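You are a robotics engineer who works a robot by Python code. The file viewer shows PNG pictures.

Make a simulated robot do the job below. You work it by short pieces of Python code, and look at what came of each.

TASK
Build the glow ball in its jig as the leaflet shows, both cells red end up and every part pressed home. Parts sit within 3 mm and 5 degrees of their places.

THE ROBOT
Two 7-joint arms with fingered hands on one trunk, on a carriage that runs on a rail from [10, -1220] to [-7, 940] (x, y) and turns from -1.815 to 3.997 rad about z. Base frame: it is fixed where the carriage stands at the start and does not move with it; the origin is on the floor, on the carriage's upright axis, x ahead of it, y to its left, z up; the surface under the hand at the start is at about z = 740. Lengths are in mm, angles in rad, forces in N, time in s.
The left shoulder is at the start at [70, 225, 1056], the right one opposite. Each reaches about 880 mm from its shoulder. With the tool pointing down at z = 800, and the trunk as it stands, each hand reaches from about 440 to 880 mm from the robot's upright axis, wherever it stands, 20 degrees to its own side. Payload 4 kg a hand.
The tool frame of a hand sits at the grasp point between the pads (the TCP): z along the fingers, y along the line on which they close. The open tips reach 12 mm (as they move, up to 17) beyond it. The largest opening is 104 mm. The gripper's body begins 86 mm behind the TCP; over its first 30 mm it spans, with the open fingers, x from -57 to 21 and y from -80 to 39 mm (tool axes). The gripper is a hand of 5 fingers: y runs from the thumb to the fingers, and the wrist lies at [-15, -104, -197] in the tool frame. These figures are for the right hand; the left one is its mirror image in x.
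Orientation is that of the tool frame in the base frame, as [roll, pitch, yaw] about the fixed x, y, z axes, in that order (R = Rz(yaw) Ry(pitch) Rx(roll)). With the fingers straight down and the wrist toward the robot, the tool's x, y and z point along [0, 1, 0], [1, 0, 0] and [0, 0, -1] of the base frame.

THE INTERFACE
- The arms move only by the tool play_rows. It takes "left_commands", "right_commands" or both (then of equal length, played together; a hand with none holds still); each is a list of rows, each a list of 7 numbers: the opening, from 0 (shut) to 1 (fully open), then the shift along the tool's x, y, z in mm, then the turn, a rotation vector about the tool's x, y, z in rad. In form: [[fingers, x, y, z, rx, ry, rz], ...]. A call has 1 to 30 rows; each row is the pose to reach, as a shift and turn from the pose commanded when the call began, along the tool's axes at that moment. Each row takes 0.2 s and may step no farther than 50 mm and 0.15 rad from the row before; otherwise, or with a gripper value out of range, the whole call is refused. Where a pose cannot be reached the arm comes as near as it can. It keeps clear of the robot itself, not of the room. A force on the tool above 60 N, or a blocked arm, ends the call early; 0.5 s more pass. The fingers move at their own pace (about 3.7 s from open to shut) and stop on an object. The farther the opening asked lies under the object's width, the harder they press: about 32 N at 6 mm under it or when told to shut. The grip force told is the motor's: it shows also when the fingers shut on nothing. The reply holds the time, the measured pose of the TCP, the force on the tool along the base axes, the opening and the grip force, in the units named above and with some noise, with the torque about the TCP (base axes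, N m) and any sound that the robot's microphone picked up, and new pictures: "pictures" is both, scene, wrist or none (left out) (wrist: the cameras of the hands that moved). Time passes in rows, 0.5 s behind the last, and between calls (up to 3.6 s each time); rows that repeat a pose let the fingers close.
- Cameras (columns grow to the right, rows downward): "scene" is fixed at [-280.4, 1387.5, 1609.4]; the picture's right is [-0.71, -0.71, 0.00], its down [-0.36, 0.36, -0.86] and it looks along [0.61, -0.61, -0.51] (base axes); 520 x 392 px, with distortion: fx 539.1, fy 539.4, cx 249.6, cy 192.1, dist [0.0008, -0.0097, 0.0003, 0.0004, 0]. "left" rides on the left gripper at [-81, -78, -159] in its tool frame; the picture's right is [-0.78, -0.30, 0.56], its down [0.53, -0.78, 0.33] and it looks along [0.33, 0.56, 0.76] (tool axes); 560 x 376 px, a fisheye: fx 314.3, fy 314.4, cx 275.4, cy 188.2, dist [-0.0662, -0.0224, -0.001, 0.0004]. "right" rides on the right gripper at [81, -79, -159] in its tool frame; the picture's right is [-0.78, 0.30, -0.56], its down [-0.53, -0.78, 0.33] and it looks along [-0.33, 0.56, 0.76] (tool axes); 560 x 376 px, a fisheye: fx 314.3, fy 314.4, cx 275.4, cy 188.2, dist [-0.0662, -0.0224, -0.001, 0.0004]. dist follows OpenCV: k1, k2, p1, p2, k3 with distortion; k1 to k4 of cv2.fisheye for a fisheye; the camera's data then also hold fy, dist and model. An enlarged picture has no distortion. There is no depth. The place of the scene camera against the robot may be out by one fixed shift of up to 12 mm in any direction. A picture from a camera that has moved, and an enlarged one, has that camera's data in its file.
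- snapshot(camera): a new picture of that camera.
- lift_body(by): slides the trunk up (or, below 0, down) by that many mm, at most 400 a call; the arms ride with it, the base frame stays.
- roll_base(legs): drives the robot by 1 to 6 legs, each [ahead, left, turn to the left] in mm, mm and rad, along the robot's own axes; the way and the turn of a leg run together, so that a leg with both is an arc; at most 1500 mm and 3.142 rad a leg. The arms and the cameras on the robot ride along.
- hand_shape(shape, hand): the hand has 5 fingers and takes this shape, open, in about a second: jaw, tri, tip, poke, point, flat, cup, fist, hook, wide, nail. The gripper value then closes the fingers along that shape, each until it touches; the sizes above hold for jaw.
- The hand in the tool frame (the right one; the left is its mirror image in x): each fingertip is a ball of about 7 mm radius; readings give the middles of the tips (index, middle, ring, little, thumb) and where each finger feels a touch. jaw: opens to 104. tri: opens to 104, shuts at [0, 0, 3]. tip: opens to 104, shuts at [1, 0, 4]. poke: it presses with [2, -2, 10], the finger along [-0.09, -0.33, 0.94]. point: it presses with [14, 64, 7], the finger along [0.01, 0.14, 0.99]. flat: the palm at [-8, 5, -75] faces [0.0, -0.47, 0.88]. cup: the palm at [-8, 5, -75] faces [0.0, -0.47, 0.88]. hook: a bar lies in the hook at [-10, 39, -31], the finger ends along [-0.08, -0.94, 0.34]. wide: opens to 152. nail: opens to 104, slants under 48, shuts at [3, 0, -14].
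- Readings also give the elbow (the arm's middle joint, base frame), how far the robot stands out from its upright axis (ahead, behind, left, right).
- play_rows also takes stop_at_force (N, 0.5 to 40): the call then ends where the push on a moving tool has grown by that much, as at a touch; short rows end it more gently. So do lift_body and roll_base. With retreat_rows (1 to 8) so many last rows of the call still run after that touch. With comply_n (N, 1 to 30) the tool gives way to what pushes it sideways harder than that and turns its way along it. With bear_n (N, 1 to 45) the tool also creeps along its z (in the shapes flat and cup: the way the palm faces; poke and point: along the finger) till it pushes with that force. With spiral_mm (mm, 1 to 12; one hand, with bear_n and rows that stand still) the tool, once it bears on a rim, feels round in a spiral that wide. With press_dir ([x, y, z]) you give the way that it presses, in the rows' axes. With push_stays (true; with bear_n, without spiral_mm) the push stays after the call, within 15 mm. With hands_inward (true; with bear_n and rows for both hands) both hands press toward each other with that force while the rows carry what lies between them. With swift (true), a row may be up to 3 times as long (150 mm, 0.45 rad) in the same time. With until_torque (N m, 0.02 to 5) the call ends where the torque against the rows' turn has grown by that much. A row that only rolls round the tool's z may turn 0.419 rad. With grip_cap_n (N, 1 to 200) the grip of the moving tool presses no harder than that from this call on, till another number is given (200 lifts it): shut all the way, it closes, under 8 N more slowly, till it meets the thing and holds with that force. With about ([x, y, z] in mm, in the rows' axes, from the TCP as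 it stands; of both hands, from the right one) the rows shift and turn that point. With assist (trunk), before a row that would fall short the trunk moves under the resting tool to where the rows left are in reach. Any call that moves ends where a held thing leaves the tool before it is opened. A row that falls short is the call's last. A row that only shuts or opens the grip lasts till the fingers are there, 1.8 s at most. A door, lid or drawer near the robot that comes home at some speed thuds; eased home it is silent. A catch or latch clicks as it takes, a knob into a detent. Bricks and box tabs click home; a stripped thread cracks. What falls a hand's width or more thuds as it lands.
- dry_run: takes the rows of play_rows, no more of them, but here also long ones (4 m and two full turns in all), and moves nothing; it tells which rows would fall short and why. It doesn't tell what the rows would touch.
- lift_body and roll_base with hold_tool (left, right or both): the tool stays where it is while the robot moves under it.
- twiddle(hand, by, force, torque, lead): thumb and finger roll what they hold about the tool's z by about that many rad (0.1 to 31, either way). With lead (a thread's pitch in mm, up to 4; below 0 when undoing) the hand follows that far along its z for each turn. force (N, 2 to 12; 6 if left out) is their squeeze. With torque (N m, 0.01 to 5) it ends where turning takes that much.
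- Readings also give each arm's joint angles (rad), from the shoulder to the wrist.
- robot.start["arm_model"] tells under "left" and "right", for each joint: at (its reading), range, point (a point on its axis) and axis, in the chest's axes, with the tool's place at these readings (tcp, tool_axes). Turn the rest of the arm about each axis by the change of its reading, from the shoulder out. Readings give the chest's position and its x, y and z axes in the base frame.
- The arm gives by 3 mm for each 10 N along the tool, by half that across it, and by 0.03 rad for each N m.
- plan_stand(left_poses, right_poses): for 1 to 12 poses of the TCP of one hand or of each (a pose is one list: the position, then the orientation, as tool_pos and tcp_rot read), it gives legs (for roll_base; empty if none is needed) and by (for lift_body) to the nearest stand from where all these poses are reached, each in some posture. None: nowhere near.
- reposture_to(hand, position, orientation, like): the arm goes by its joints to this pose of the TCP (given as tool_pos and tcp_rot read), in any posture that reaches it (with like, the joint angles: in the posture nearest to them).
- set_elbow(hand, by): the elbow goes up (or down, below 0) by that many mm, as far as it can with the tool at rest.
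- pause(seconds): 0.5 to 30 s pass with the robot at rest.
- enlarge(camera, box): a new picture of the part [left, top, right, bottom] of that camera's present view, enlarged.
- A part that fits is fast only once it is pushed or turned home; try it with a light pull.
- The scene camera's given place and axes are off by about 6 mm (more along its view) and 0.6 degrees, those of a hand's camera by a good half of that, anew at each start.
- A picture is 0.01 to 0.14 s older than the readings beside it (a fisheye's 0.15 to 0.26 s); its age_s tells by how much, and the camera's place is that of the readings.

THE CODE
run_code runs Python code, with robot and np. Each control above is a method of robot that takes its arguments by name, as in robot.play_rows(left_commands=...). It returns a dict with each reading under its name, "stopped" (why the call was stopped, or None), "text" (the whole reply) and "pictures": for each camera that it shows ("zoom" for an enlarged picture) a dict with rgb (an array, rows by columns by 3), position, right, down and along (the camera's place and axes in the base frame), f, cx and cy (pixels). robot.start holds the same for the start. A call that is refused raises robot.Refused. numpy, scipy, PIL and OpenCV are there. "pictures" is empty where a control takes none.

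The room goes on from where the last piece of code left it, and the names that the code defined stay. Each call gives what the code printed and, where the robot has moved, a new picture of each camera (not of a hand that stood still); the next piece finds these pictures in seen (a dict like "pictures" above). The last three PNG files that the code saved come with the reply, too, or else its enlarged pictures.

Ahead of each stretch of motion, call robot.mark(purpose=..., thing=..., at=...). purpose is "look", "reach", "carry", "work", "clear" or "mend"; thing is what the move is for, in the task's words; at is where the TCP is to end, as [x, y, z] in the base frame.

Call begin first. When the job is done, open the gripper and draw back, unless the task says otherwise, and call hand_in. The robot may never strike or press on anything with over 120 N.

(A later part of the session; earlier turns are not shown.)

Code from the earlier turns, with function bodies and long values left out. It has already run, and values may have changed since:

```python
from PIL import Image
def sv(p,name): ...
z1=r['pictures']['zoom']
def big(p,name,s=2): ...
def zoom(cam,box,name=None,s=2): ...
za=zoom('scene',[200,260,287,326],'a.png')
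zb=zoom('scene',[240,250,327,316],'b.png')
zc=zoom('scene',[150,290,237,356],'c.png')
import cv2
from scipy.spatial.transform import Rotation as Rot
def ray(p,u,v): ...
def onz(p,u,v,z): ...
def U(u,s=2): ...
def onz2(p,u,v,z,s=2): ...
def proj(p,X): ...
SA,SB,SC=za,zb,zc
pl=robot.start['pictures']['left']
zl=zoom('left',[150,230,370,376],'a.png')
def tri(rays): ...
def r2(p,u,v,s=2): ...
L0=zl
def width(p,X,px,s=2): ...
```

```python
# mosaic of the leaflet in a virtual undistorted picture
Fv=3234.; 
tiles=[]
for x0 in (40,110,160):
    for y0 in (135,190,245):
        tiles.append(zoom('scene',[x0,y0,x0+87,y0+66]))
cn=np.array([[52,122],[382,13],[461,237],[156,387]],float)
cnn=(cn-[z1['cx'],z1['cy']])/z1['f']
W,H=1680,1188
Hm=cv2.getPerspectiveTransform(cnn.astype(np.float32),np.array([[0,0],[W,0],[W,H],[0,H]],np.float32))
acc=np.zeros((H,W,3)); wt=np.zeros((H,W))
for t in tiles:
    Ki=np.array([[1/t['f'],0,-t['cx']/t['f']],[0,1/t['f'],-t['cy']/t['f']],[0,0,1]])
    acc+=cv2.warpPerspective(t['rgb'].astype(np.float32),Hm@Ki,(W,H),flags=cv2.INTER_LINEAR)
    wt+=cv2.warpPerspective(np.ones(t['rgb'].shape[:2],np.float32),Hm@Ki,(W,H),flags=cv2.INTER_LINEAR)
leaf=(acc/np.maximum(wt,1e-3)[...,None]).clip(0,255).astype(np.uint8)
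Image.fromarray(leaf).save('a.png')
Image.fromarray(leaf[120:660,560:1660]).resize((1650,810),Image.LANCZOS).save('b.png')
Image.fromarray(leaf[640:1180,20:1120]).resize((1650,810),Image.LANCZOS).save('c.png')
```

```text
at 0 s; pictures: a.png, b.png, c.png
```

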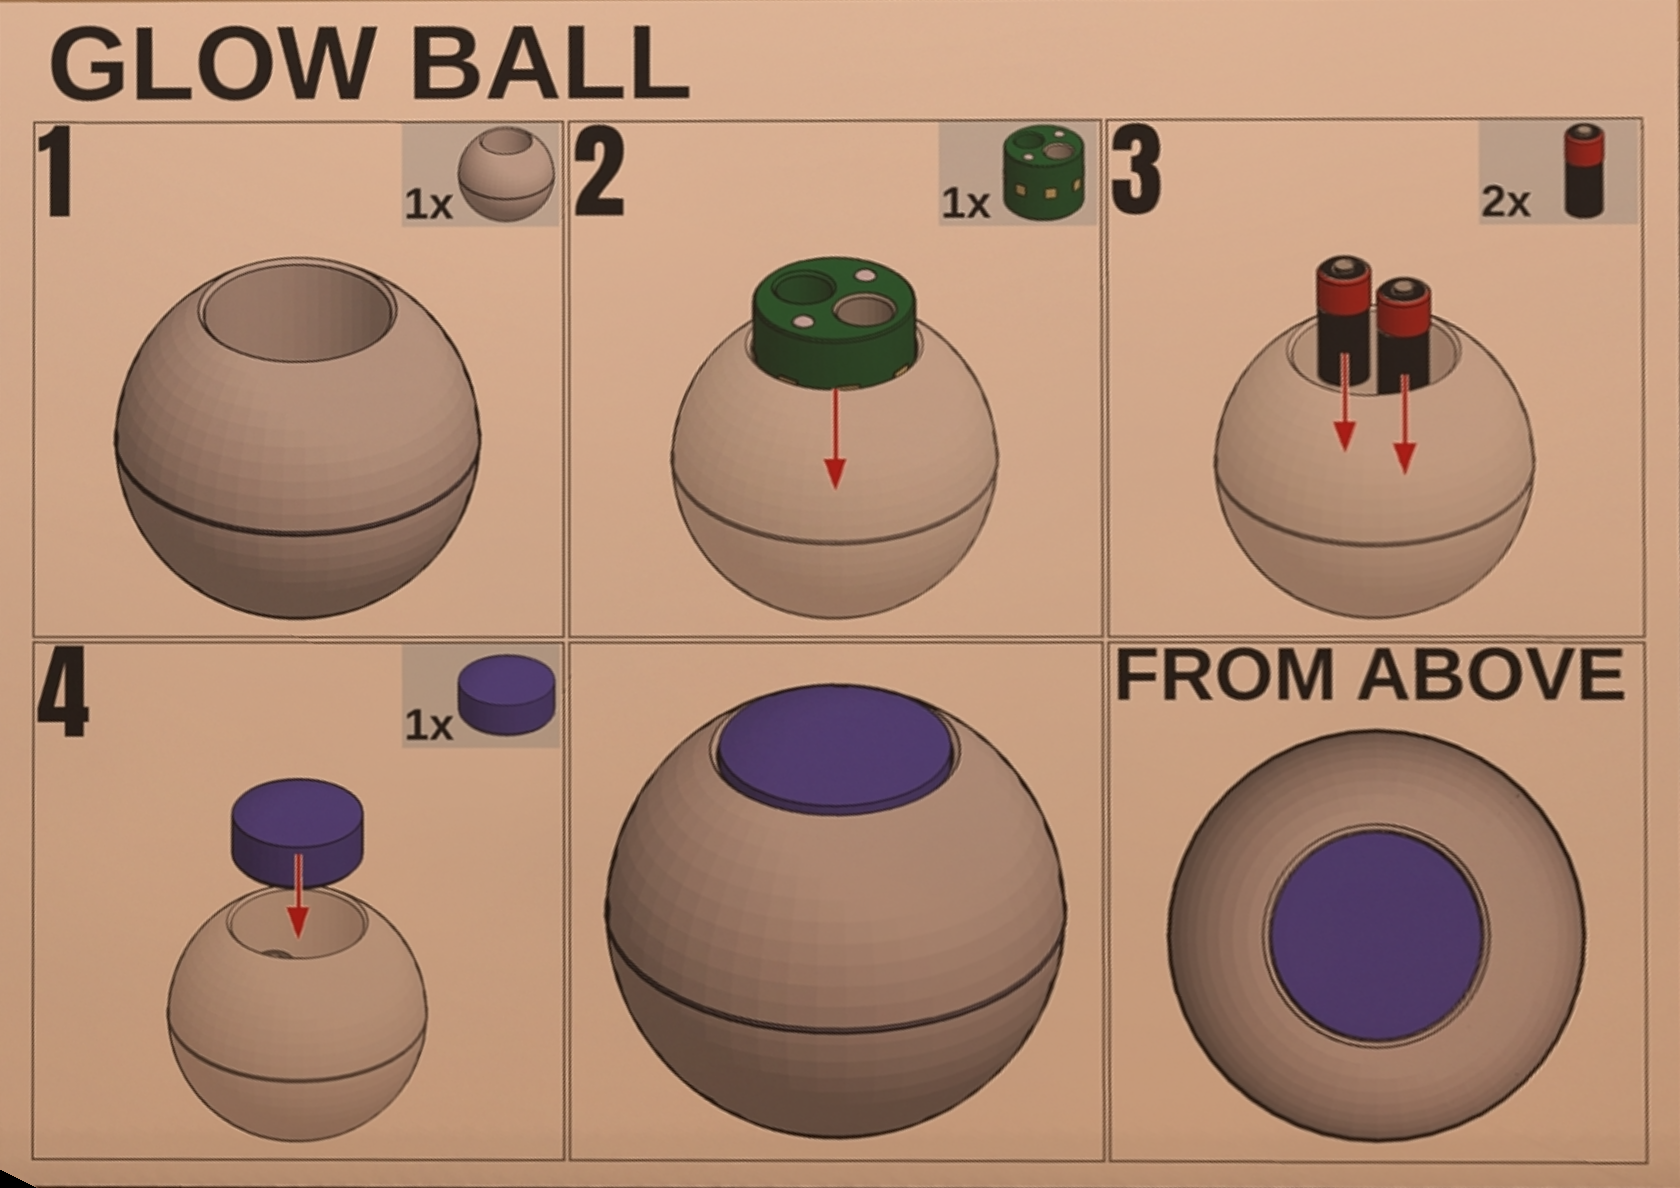

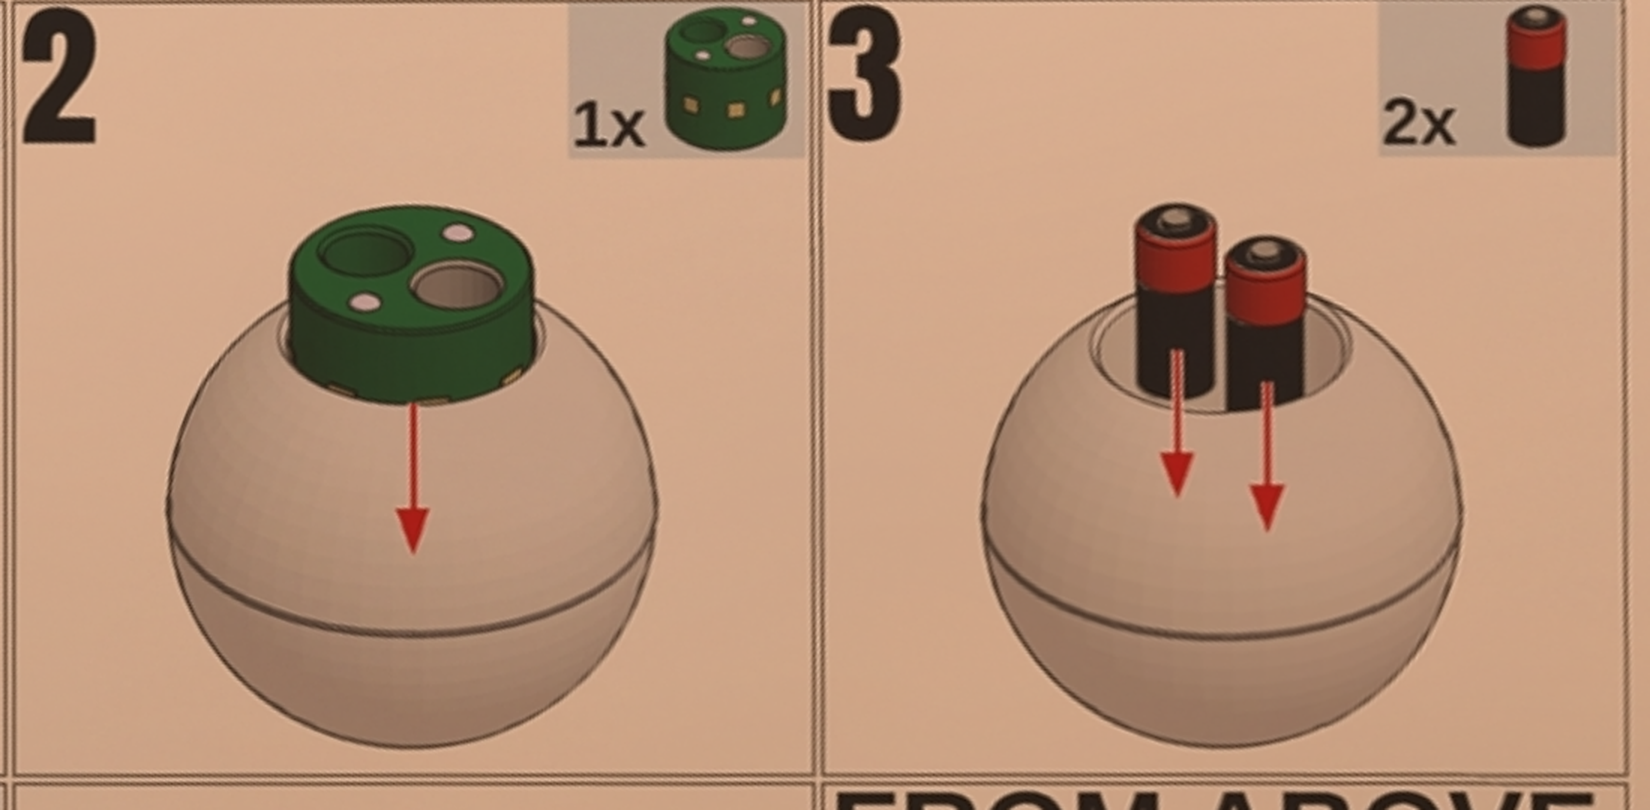

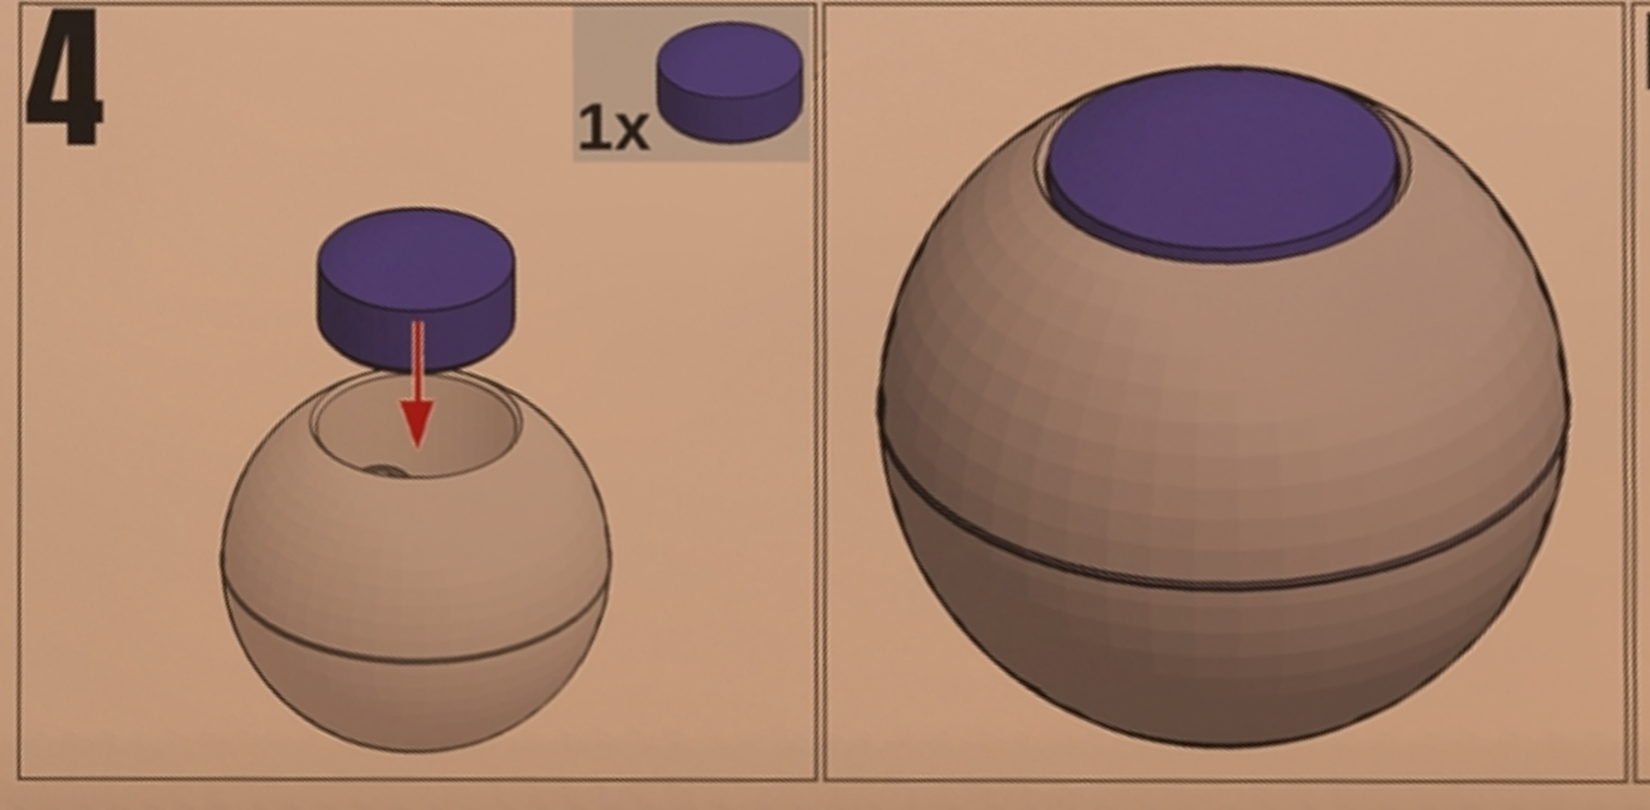

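```python
from scipy.optimize import least_squares
AM=robot.start['arm_model']['left']
q0=np.array(AM['at']); RNG=np.array(AM['range']); PT=np.array(AM['point']); AX=np.array(AM['axis']); AX/=np.linalg.norm(AX,axis=1)[:,None]
def fk(q,full=False):
    R=np.eye(3); t=np.zeros(3); pts=[]
    for i in range(7):
        pts.append(R@PT[i]+t)
        Ri=Rot.from_rotvec(AX[i]*(q[i]-q0[i])).as_matrix(); ti=PT[i]-Ri@PT[i]
        t=R@ti+t; R=R@Ri
    p=R@np.array(AM['tcp'])+t; Rt=R@np.array(AM['tool_axes']).T
    return (p,Rt,np.array(pts)) if full else (p,Rt)
RD=np.array([[0,1,0],[1,0,0],[0,0,-1.]])
def Ryaw(deg): return Rot.from_euler('z',deg,degrees=True).as_matrix()@RD
def ik(p,R,qs,w=0.02):
    def f(q):
        a,B=fk(q)
        return np.r_[(a-p)/100,Rot.from_matrix(B@R.T).as_rotvec()*2,w*(q-qs)]
    s=least_squares(f,np.clip(qs,RNG[:,0]+1e-3,RNG[:,1]-1e-3),bounds=(RNG[:,0],RNG[:,1]))
    return s.x,np.linalg.norm(s.fun[:6])
seq=[('pre',[475,665,900],60),('core',[475,665,770],60),('mid',[450,700,860],10),('place',[420,755,825],-37),('cell2',[505,865,760],0),('pl',[420,755,815],0),('cell1',[370,545,760],0),('cap',[385,650,760],0)]
for y0,lift in [(250,0),(330,0),(330,120),(420,200),(250,120),(180,0)]:
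    print('stand',y0,lift); q=q0.copy()
    for n,p,yw in seq:
        q,e=ik(np.array(p)-[0,y0,1056+lift],Ryaw(yw),q)
        el=fk(q,True)[2][3]+[0,y0,1056+lift]
        print('  ',n,q,'err %.3f'%e,'margin %.2f'%np.min(np.minimum(q-RNG[:,0],RNG[:,1]-q)),el.round())
def pose(p,R): return [float(x) for x in p]+[float(x) for x in Rot.from_matrix(R).as_euler('xyz')]
print(robot.plan_stand(left_poses=[pose(p,Ryaw(y)) for n,p,y in seq])['text'])
r=robot.snapshot(camera='left'); print(r.keys()); print(r['text'])
for i in range(4):
    p=robot.snapshot(camera='left')['pictures']['left']; print(p['position'],p['along'].tolist())
```

```text
stand 250 0
   pre [-0.89  1.88  0.93  2.12  1.12 -1.66  1.83] err 0.001 margin 0.26 [ 170.  794. 1122.]
   core [-1.15  1.94  0.78  2.09  0.89 -1.42  2.07] err 0.000 margin 0.00 [ 201.  787. 1099.]
   mid [-1.    1.42  1.06  2.14  1.14 -1.14  0.68] err 0.001 margin 0.15 [  47.  814. 1030.]
   place [-0.81  1.31  0.88  1.76  1.82 -1.15 -0.72] err 0.001 margin 0.34 [ 27. 808. 997.]
   cell2 [-1.04  1.62  0.71  1.39  1.82 -0.61 -0.25] err 0.000 margin 0.11 [ 103.  814. 1058.]
   pl [-1.04  1.25  1.04  2.02  1.3  -0.98  0.2 ] err 0.000 margin 0.11 [  -3.  803. 1002.]
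   cell1 [-1.15  1.59  0.69  2.51  0.57 -1.02  1.27] err 0.061 margin 0.00 [  95.  815. 1050.]
   cap [-1.15  1.27  0.85  2.32  0.87 -0.89  0.68] err 0.000 margin 0.00 [  -4.  804. 1009.]
stand 330 0
   pre [-0.98  2.09  1.02  2.17  1.23 -1.72  2.08] err 0.001 margin 0.17 [ 229.  842. 1149.]
   core [-1.15  2.2   0.75  2.14  1.   -1.46  2.33] err 0.000 margin 0.00 [ 270.  821. 1129.]
   mid [-0.95  1.58  0.95  2.29  1.04 -1.19  1.01] err 0.001 margin 0.21 [  93.  895. 1058.]
   place [-0.82  1.33  0.84  2.    1.7  -1.05 -0.46] err 0.001 margin 0.33 [  31.  889. 1001.]
   cell2 [-1.    1.59  0.69  1.67  1.44 -0.63  0.18] err 0.000 margin 0.16 [  95.  895. 1054.]
   pl [-0.96  1.31  0.91  2.22  1.11 -1.03  0.52] err 0.000 margin 0.19 [  17.  888. 1004.]
   cell1 [-1.15  2.14  0.63  2.51  0.55 -1.1   1.81] err 0.193 margin 0.00 [ 252.  836. 1120.]
   cap [-1.14  1.52  0.72  2.47  0.62 -0.98  1.15] err 0.001 margin 0.01 [  74.  895. 1041.]
stand 330 120
   pre [ 0.73  0.98 -0.83  2.15  0.55 -2.01  1.79] err 0.003 margin 0.00 [ 214.  829. 1034.]
   core [ 0.55  0.92 -0.97  1.97  0.34 -1.74  1.89] err 0.000 margin 0.27 [193. 816. 996.]
   mid [ 0.57  1.48 -0.95  2.22  0.66 -0.99  1.18] err 0.001 margin 0.30 [ 105.  892. 1143.]
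   place [ 0.61  1.63 -1.14  1.89  1.88 -0.48 -0.67] err 0.002 margin 0.62 [  76.  895. 1182.]
   cell2 [ 0.6   1.39 -1.11  1.49  1.31 -0.42  0.2 ] err 0.001 margin 1.02 [ 122.  886. 1116.]
   pl [ 0.62  1.63 -1.22  2.09  0.65 -0.55  1.02] err 0.001 margin 0.42 [  74.  895. 1182.]
   cell1 [ 0.46  1.11 -1.27  2.35  0.09 -1.23  1.41] err 0.000 margin 0.17 [ 150.  851. 1028.]
   cap [ 0.47  1.41 -1.25  2.24  0.19 -0.85  1.39] err 0.000 margin 0.27 [ 109.  887. 1112.]
stand 420 200
   pre [ 0.77  0.75 -1.13  2.04  0.42 -2.01  2.01] err 0.003 margin 0.00 [ 257.  864. 1074.]
   core [ 0.63  0.68 -1.25  1.77  0.26 -1.72  2.09] err 0.000 margin 0.28 [ 238.  844. 1036.]
   mid [ 0.72  1.18 -1.31  2.17  0.34 -1.15  1.43] err 0.000 margin 0.34 [ 172.  951. 1147.]
   place [ 0.78  1.4  -1.48  1.94  1.13 -0.35  0.04] err 0.002 margin 0.57 [ 125.  977. 1203.]
   cell2 [ 0.53  1.2  -1.17  1.53  0.68 -0.43  0.79] err 0.001 margin 0.98 [ 148.  955. 1140.]
   pl [ 0.37  1.32 -1.1   2.08  0.26 -0.78  1.27] err 0.000 margin 0.43 [ 116.  970. 1164.]
   cell1 [ 0.3   0.73 -1.24  2.09 -0.13 -1.3   1.36] err 0.000 margin 0.43 [ 155.  857. 1004.]
   cap [ 0.3   1.02 -1.19  2.09 -0.02 -1.03  1.39] err 0.000 margin 0.42 [ 133.  925. 1073.]
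stand 250 120
   pre [ 0.28  0.74 -0.12  2.1   0.2  -1.99  1.2 ] err 0.001 margin 0.01 [158. 703. 939.]
   core [ 0.08  0.68 -0.2   1.92  0.06 -1.66  1.32] err 0.000 margin 0.35 [111. 685. 911.]
   mid [-0.24  0.9   0.32  2.07  0.75 -1.27  0.39] err 0.001 margin 0.45 [ 39. 746. 972.]
   place [-0.2   0.85  0.49  1.66  1.37 -1.39 -0.88] err 0.001 margin 0.62 [ 45. 738. 961.]
   cell2 [ 0.15  0.78  0.33  1.2   0.99 -1.09 -0.55] err 0.000 margin 0.91 [123. 720. 945.]
   pl [-0.23  0.62  0.57  1.9   0.86 -1.32 -0.24] err 0.000 margin 0.62 [ 25. 683. 910.]
   cell1 [-0.4   0.21  0.21  2.3   0.3  -1.28 -0.01] err 0.000 margin 0.21 [-41. 551. 863.]
   cap [-0.37  0.38  0.44  2.12  0.6  -1.24 -0.15] err 0.000 margin 0.39 [-25. 609. 878.]
stand 180 0
   pre [ 0.53  1.12 -0.15  2.02  0.65 -2.01  1.24] err 0.001 margin 0.00 [163. 710. 936.]
   core [ 0.19  1.08 -0.16  1.99  0.49 -1.72  1.37] err 0.000 margin 0.29 [121. 703. 899.]
   mid [-0.05  1.    0.56  1.96  0.98 -1.56  0.2 ] err 0.001 margin 0.45 [ 78. 696. 879.]
   place [ 0.04  0.99  0.63  1.51  1.41 -1.71 -0.9 ] err 0.000 margin 0.29 [ 93. 695. 879.]
   cell2 [ 0.37  0.95  0.36  1.08  1.03 -1.32 -0.62] err 0.000 margin 0.68 [156. 686. 884.]
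   pl [ 0.    0.78  0.75  1.8   0.96 -1.64 -0.32] err 0.000 margin 0.36 [ 85. 653. 823.]
   cell1 [-0.22  0.41  0.52  2.43  0.65 -1.67  0.01] err 0.000 margin 0.08 [ 19. 551. 752.]
   cap [-0.18  0.52  0.72  2.15  0.83 -1.61 -0.2 ] err 0.000 margin 0.36 [ 32. 586. 770.]
legs: [[-1.8, 232.6, 0.0]]
by: 0.0
dict_keys(['stopped', 'text', 'taken', 'pictures'])
taken
[ 269.7  353.4 1175.7] [0.5564, 0.3349, -0.7605]
[ 269.7  353.4 1175.7] [0.5564, 0.3349, -0.7605]
[ 269.7  353.4 1175.7] [0.5564, 0.3349, -0.7605]
[ 269.7  353.4 1175.7] [0.5564, 0.3349, -0.7605]
at 0 s; pictures: scene
```

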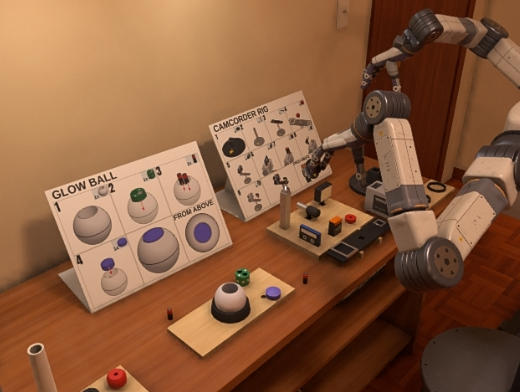

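```python
# sharp pictures from the start pose first (for triangulation)
def zoom_at(cam,base,X,half=47,name=None,s=2):
    u,v=proj(base,X)[0]
    Hh,Ww=base['rgb'].shape[:2]
    hv=half if cam!='scene' else half*392/520
    u=min(max(u,half),Ww-half); v=min(max(v,hv),Hh-hv)
    return zoom(cam,[int(round(u-half)),int(round(v-hv)),int(round(u+half)),int(round(v+hv))],name,s)
V0=dict(base=pl,read=robot.start,z=[zoom('left',[260,230,354,324]),zoom('left',[155,270,249,364]),zoom('left',[370,200,464,294]),zoom('left',[400,110,494,204]),zoom('left',[280,85,374,179])])
LOG=[]
def show(r,keys=('clock','left_tool_pos','left_tcp_rot','left_contact_force','left_torque','left_opening','left_gripper_force','left_fingertips','left_joint angles','left_elbow','chest position')):
    LOG.append(r)
    print('stopped:',r['stopped'])
    print('\n'.join(l for l in r['text'].split('\n') if not l.startswith(('right_','stands','chest axes','trunk travel'))))
robot.mark(purpose='reach',thing='green core of the glow ball',at=[475,665,770])
r=robot.roll_base(legs=[[-1.8,235,0]]); show(r); last=r
```

```text
stopped: None
clock: 2.2
left_tool_pos: [347.1, 673.2, 1013.9]
left_tcp_rot: [3.141, 0.001, 1.57]
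left_contact_force: [1.5, 0.4, 0.4]
left_torque: [-0.01, -0.01, 0.01]
left_opening: 103.5
left_gripper_force: 0.2
left_shape: jaw
left_fingertips: [[-6.2, 58.1, 3.6], [10.3, 59.3, 4.6], [28.4, 59.2, 0.0], [43.4, 57.4, -19.3], [-0.5, -58.8, 2.1]]
left_joint angles: [-0.298, 1.279, 1.134, 2.234, 1.539, -1.806, 0.407]
left_elbow: [51.1, 792.2, 975.8]
robot x, y, heading: [-1.0, 232.0, -0.003]
chest position: [-2.2, 238.2, 1056.0]
at 2 s; pictures: scene, right, left, 029_zoom.png, 030_zoom.png, 031_zoom.png
```

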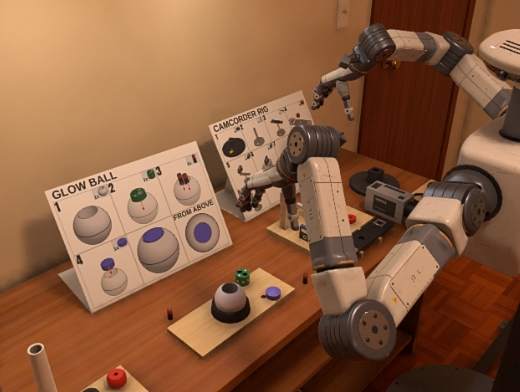

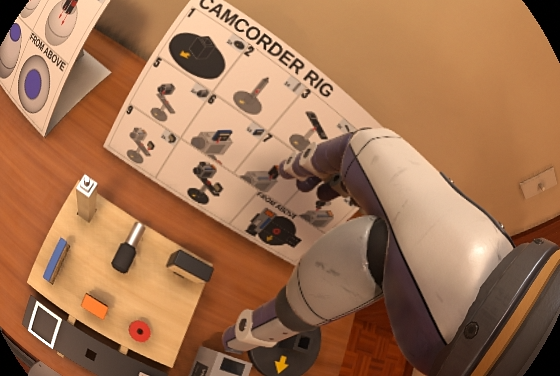

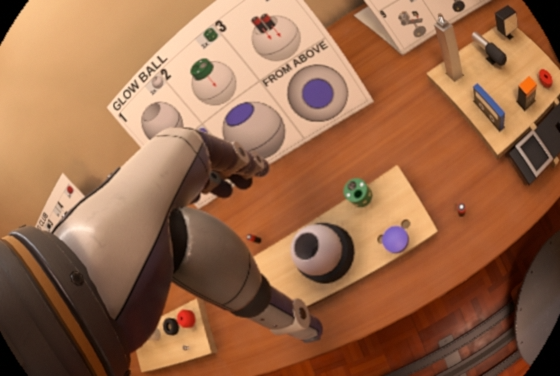

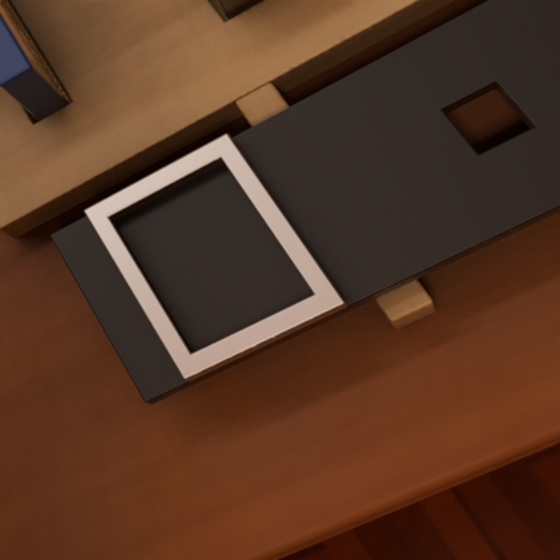

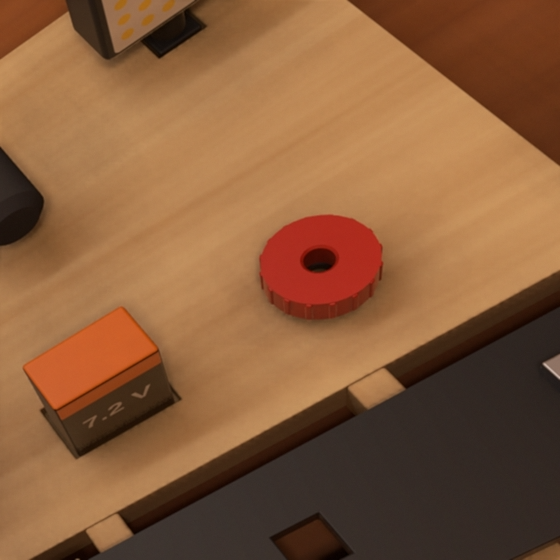

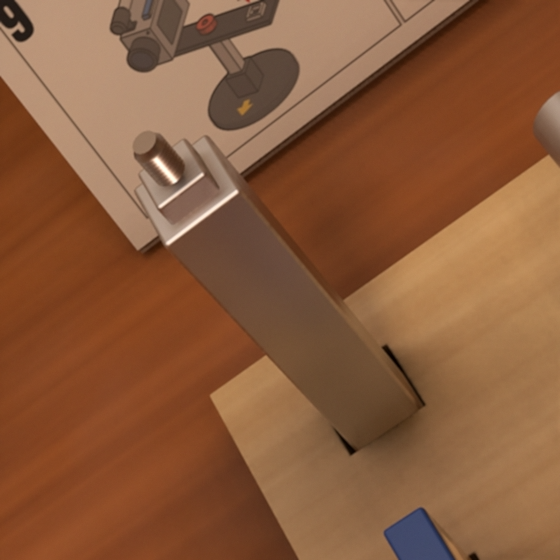

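```python
b=seen['left']; print({k:v for k,v in b.items() if k!='rgb'})
V1=dict(base=b,read=last,z=[zoom('left',[325,150,419,244],'a.png'),zoom('left',[378,175,472,269],'b.png'),zoom('left',[240,195,360,315],'c.png')])
for z in V1['z']: print({k:v for k,v in z.items() if k!='rgb'})
```

```text
{'position': array([ 268.8,  592.3, 1174.9]), 'right': array([-0.3 , -0.78, -0.56]), 'down': array([-0.78,  0.54, -0.33]), 'along': array([ 0.56,  0.33, -0.76]), 'f': 314.3, 'cx': 275.4, 'cy': 188.2, 'fy': 314.4, 'dist': array([-0.07, -0.02, -0.  ,  0.  ]), 'model': 'fisheye', 'age_s': 0.196}
{'position': array([ 268.8,  592.3, 1174.9]), 'right': array([-0.3 , -0.78, -0.56]), 'down': array([-0.78,  0.54, -0.33]), 'along': array([ 0.56,  0.33, -0.76]), 'f': 1605.9, 'cx': -256.3, 'cy': 229.1, 'age_s': 0.196}
{'position': array([ 268.8,  592.3, 1174.9]), 'right': array([-0.3 , -0.78, -0.56]), 'down': array([-0.78,  0.54, -0.33]), 'along': array([ 0.56,  0.33, -0.76]), 'f': 1264.5, 'cx': -432.0, 'cy': 108.0, 'age_s': 0.196}
{'position': array([ 268.8,  592.3, 1174.9]), 'right': array([-0.3 , -0.78, -0.56]), 'down': array([-0.78,  0.54, -0.33]), 'along': array([ 0.56,  0.33, -0.76]), 'f': 1315.4, 'cx': 163.3, 'cy': -28.7, 'age_s': 0.196}
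at 2 s; pictures: a.png, b.png, c.png
```

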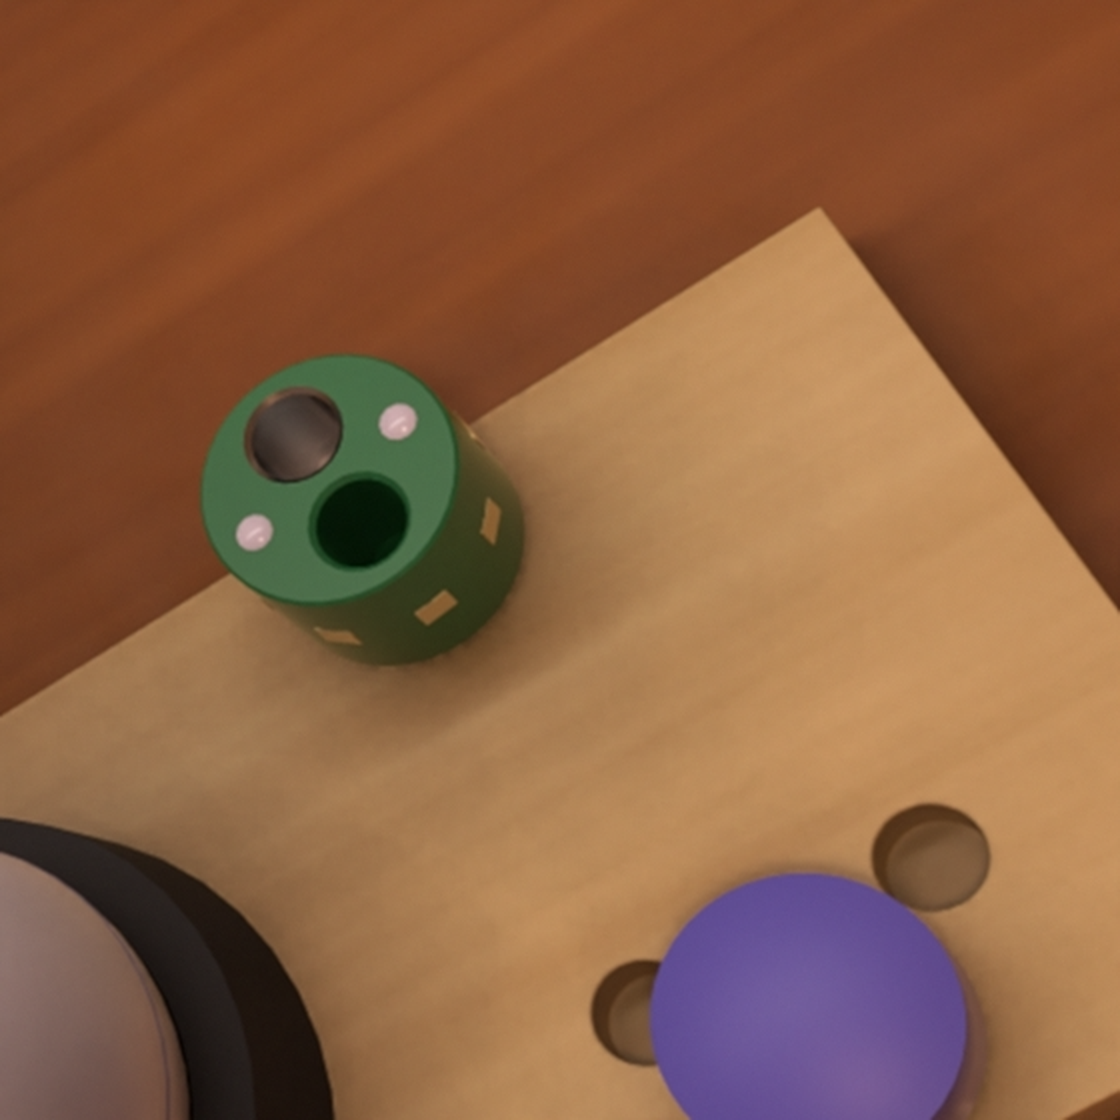

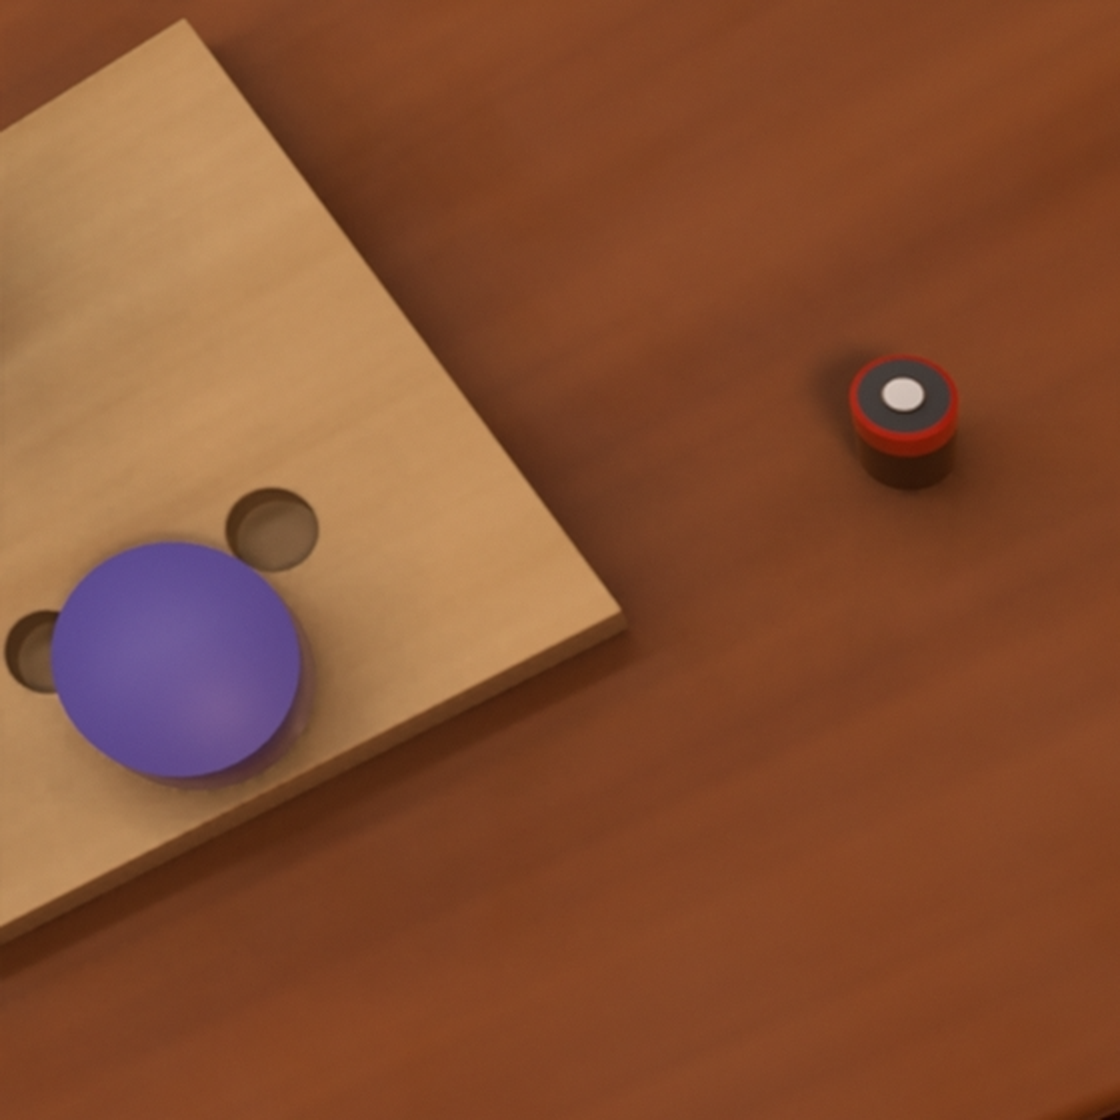

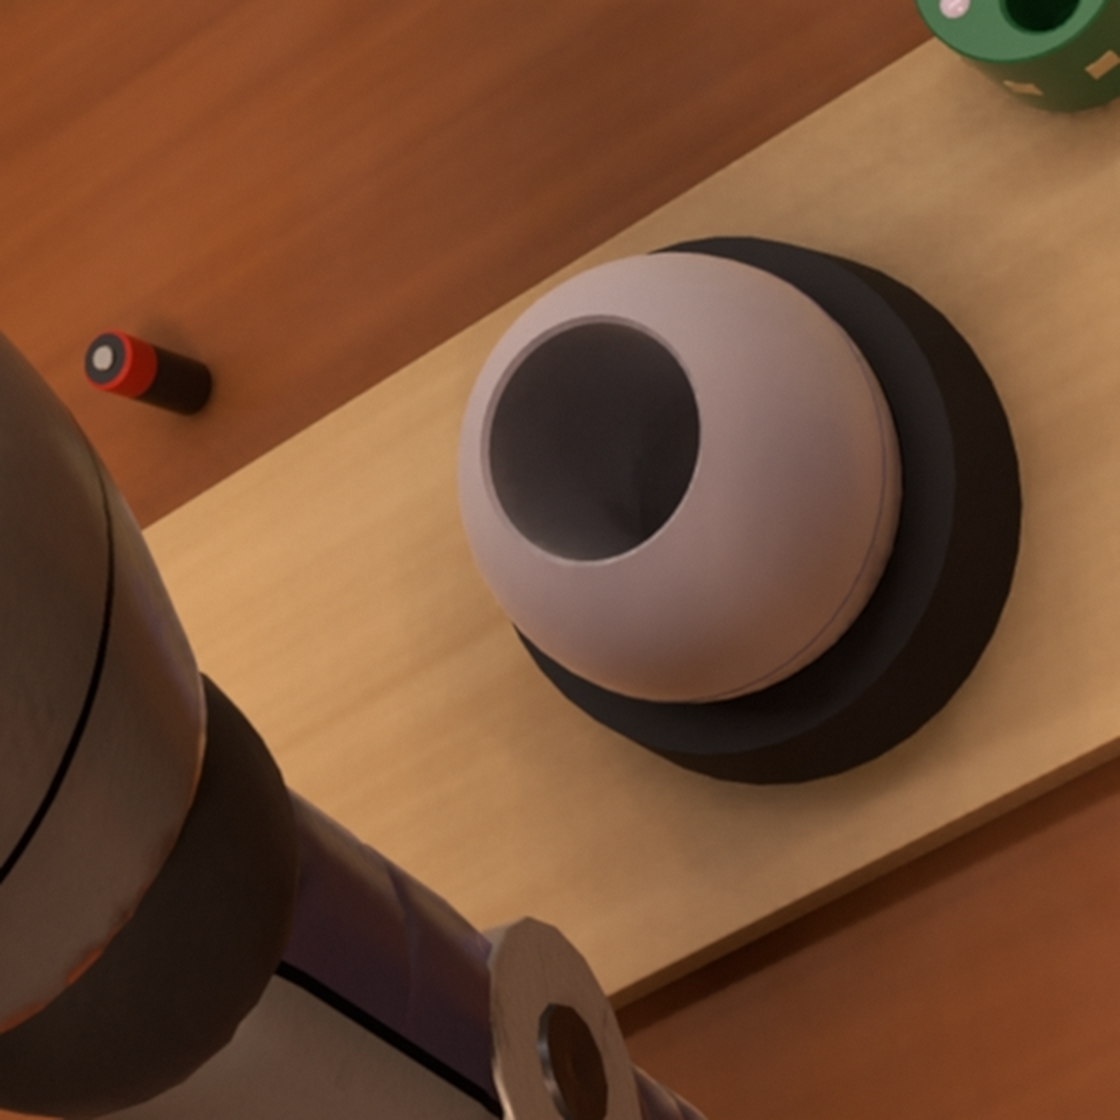

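```python
A1,B1,C1=V1['z']
print('cell1 top',tri([r2(B1,903,394),r2(L0,823,438)]))
print('corner',tri([r2(A1,820,207),r2(L0,648,215)]))
print('ball top',tri([r2(C1,591,440),r2(L0,282,516)]))
for zb_ in (746,749,752):
    print(zb_,'core',onz2(A1,329,479,zb_+28),'cap',onz2(B1,177,658,zb_+13),'ball',onz2(C1,591,440,zb_+68),'c1',onz2(B1,903,394,zb_+16),'c2',onz2(C1,102,357,zb_+16), 'holes',onz2(A1,293,434,zb_+28),onz2(A1,359,522,zb_+28))
def rows_to(p_from,R_from,pts):
    out=[]
    for g,p,R in pts:
        out.append([float(g)]+[float(x) for x in R_from.T@(np.array(p,float)-p_from)]+[float(x) for x in Rot.from_matrix(R_from.T@R).as_rotvec()])
    return out
def cur(r): return np.array(r['left_tool_pos'],float),Rot.from_euler('xyz',r['left_tcp_rot']).as_matrix()
p,R=cur(last)
seq=[('pre',[460,675,850],48),('core',[460,675,770],48),('mid',[440,710,860],0),('place',[410,765,825],-48),('cell2',[495,875,760],0),('pl',[410,765,825],0),('cell1',[360,555,760],0),('cap',[375,660,760],0)]
print(robot.dry_run(left_commands=rows_to(p,R,[(1,pp,Ryaw(y)) for n,pp,y in seq]))['text'])
```

```text
cell1 top (array([371.27, 533.17, 766.01]), [0.02419379990930898, 0.024193799909307204])
corner (array([487.15, 579.36, 747.9 ]), [0.12278639310211864, 0.12278639310206231])
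ball top (array([423.96, 738.28, 816.08]), [0.2852975329742883, 0.28529753297434857])
746 core [477.56 651.67 774.  ] cap [387.17 635.47 759.  ] ball [424.55 739.07 814.  ] c1 [372.3  532.59 762.  ] c2 [516.51 853.87 762.  ] holes [486.43 652.92 774.  ] [469.62 651.02 774.  ]
749 core [475.99 651.23 777.  ] cap [386.32 635.16 762.  ] ball [423.25 737.85 817.  ] c1 [371.55 533.03 765.  ] c2 [514.71 851.97 765.  ] holes [484.8  652.47 777.  ] [468.11 650.58 777.  ]
752 core [474.43 650.78 780.  ] cap [385.46 634.85 765.  ] ball [421.96 736.63 820.  ] c1 [370.8  533.46 768.  ] c2 [512.91 850.07 768.  ] holes [483.17 652.01 780.  ] [466.61 650.14 780.  ]
left hand would fall short: row 7 (row 7: joint 4 at its end (1 is at the shoulder); short by 12.0 mm and 0.0 rad; another posture of the arm reaches the last pose; with assist the robot looks for a place from which the rows are in reach)
left fingertips at the last pose, as now bent (base frame): [[433.0, 654.0, 759.0], [434.0, 671.0, 758.0], [435.0, 688.0, 762.0], [432.0, 703.0, 781.0], [316.0, 660.0, 760.0]]
at 2 s; pictures: scene
```

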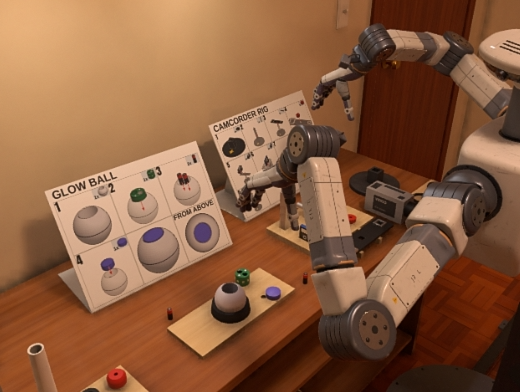

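```python
robot.mark(purpose='reach',thing='green core of the glow ball',at=[476,651,773])
r=robot.lift_body(by=130,hold_tool='left'); show(r)
r=robot.hand_shape(shape='tri',hand='left'); show(r); last=r
p,R=cur(last)
seq=[('pre',[476,651,830],48),('core',[476,651,770],48),('mid',[460,680,860],0),('place',[424,738,825],-48),('up',[424,738,860],-48),('cell2',[515,852,760],0),('pl',[424,738,825],0),('cell1',[371,533,760],0),('cell1',[371,533,850],0),('cap',[386,635,760],0)]
print(robot.dry_run(left_commands=rows_to(p,R,[(1,pp,Ryaw(y)) for n,pp,y in seq]))['text'])
```

```text
stopped: None
clock: 4.6
left_tool_pos: [347.4, 672.7, 1014.0]
left_tcp_rot: [3.141, 0.001, 1.568]
left_contact_force: [-0.1, -0.5, -0.8]
left_torque: [-0.01, -0.01, 0.0]
left_opening: 103.5
left_gripper_force: 0.0
left_shape: jaw
left_fingertips: [[-6.2, 58.1, 3.6], [10.3, 59.3, 4.6], [28.4, 59.2, 0.0], [43.4, 57.4, -19.3], [-0.5, -58.8, 2.1]]
left_joint angles: [-0.456, 0.946, 0.972, 2.368, 1.237, -1.62, 0.244]
left_elbow: [-1.6, 748.3, 1013.8]
robot x, y, heading: [-1.0, 232.4, -0.003]
chest position: [-1.7, 237.5, 1185.7]
stopped: None
clock: 5.5
left_tool_pos: [347.3, 672.7, 1014.3]
left_tcp_rot: [3.141, 0.001, 1.57]
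left_contact_force: [0.7, -0.1, -0.9]
left_torque: [-0.01, 0.01, 0.0]
left_opening: 101.8
left_gripper_force: 0.0
left_shape: tri
left_fingertips: [[-8.9, 57.5, 3.0], [9.2, 59.0, 4.1], [25.1, -7.1, -50.0], [37.7, -9.9, -56.4], [-0.5, -58.8, 2.1]]
left_joint angles: [-0.454, 0.948, 0.972, 2.368, 1.237, -1.621, 0.246]
left_elbow: [-1.6, 748.3, 1013.8]
robot x, y, heading: [-1.0, 232.4, -0.003]
chest position: [-1.6, 237.6, 1185.5]
every row is in reach
left fingertips at the last pose, as now bent (base frame): [[443.0, 627.0, 758.0], [444.0, 645.0, 757.0], [379.0, 660.0, 811.0], [376.0, 672.0, 817.0], [326.0, 636.0, 759.0]]
at 6 s; pictures: scene, right
```

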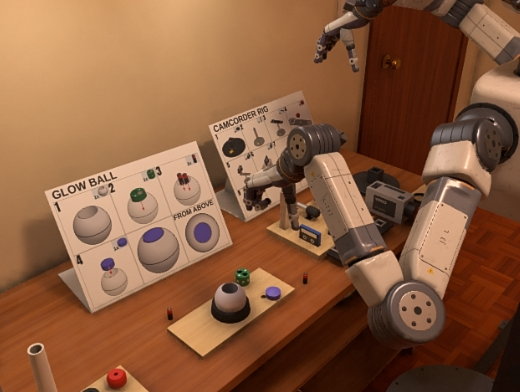

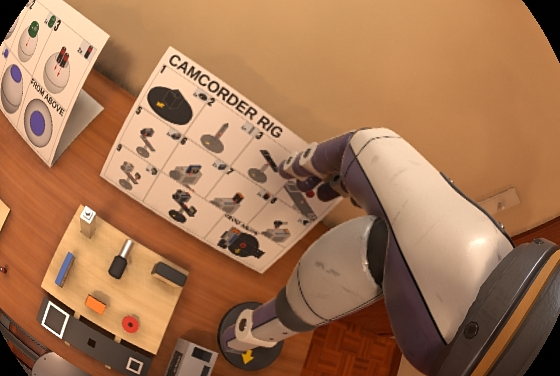

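```python
from scipy.spatial.transform import Slerp
from scipy.interpolate import PchipInterpolator
b=robot.snapshot(camera='left')['pictures']['left']
V2=dict(base=b,read=last,z=[zoom('left',[325,150,419,244]),zoom('left',[378,175,472,269]),zoom('left',[240,195,360,315])])
Pc=np.array([347.3,672.7,1014.1]); Rc=Rot.from_euler('xyz',[3.141,0.001,1.569]).as_matrix(); Gc=1.0
def path(wps,step=35,rstep=0.11,ease=True):
    # wps: list of (grip,pos,R); smooth path from the commanded pose
    P=[Pc]+[np.array(w[1],float) for w in wps]; Rs=[Rc]+[w[2] for w in wps]; G=[Gc]+[w[0] for w in wps]
    s=[0]
    for i in range(1,len(P)):
        s.append(s[-1]+max(np.linalg.norm(P[i]-P[i-1])/step,Rot.from_matrix(Rs[i-1].T@Rs[i]).magnitude()/rstep,1e-3))
    s=np.array(s); n=int(np.ceil(s[-1]*(1.2 if ease else 1)-1e-6)); n=max(n,1)
    t=np.arange(1,n+1)/n
    if ease and n>2:
        v=np.minimum(1,np.minimum(np.arange(1,n+1),np.arange(n,0,-1))/2.0); t=np.cumsum(v)/v.sum()
    t=np.minimum(t*s[-1],s[-1])
    pi=PchipInterpolator(s,np.array(P)); sl=Slerp(s,Rot.from_matrix(np.array(Rs)))
    return [(G[min(np.searchsorted(s,x-1e-9),len(G)-1)],pi(x),sl(x).as_matrix()) for x in t]
def play(pts,quiet=False,**kw):
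    global Pc,Rc,Gc,last
    r=robot.play_rows(left_commands=rows_to(Pc,Rc,pts),**kw); last=r
    Gc=pts[-1][0]
    if r['stopped'] is None and 'bear_n' not in kw and 'comply_n' not in kw:
        Pc=np.array(pts[-1][1],float); Rc=pts[-1][2]
    else:
        Pc=np.array(r['left_tool_pos'],float); Rc=pts[-1][2]
    r['Pc']=Pc.copy(); r['Rc']=Rc.copy()
    show(r); print('cmd',Pc,'meas-cmd',cur(r)[0]-Pc,'rot(mrad)',Rot.from_matrix(cur(r)[1]@Rc.T).as_rotvec()*1000)
    return r
r=play(path([(0.6,[450,655,900],Ryaw(36)),(0.6,[476,651,825],Ryaw(48))]))
b=robot.snapshot(camera='left')['pictures']['left']
V3=dict(base=b,read=last,z=[zoom_at('left',b,[476,651,768],47,'a.png'),zoom_at('left',b,[386,635,760],60,'b.png')])
S3=zoom('scene',[190,200,330,305],'c.png')
```

```text
stopped: None
clock: 8.0
left_tool_pos: [475.4, 651.0, 826.8]
left_tcp_rot: [3.14, -0.001, 2.411]
left_contact_force: [0.0, 0.6, 0.2]
left_torque: [-0.02, 0.0, 0.0]
left_opening: 62.3
left_gripper_force: 0.1
left_shape: tri
left_fingertips: [[-8.0, 38.0, 4.5], [8.4, 37.9, 4.1], [25.0, -6.7, -55.1], [36.0, -7.1, -63.4], [0.2, -39.9, 3.0]]
left_joint angles: [0.14, 0.953, -0.314, 2.025, 0.325, -1.581, 1.339]
left_elbow: [115.1, 735.9, 986.1]
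left joints allow a turn about the tool's z of: [4.189, -0.524]
robot x, y, heading: [-1.0, 232.4, -0.003]
chest position: [-1.4, 237.3, 1185.1]
cmd [476. 651. 825.] meas-cmd [-0.6  0.   1.8] rot(mrad) [ 1.85 -0.32  2.44]
at 8 s; pictures: scene, left, a.png, b.png, c.png
```

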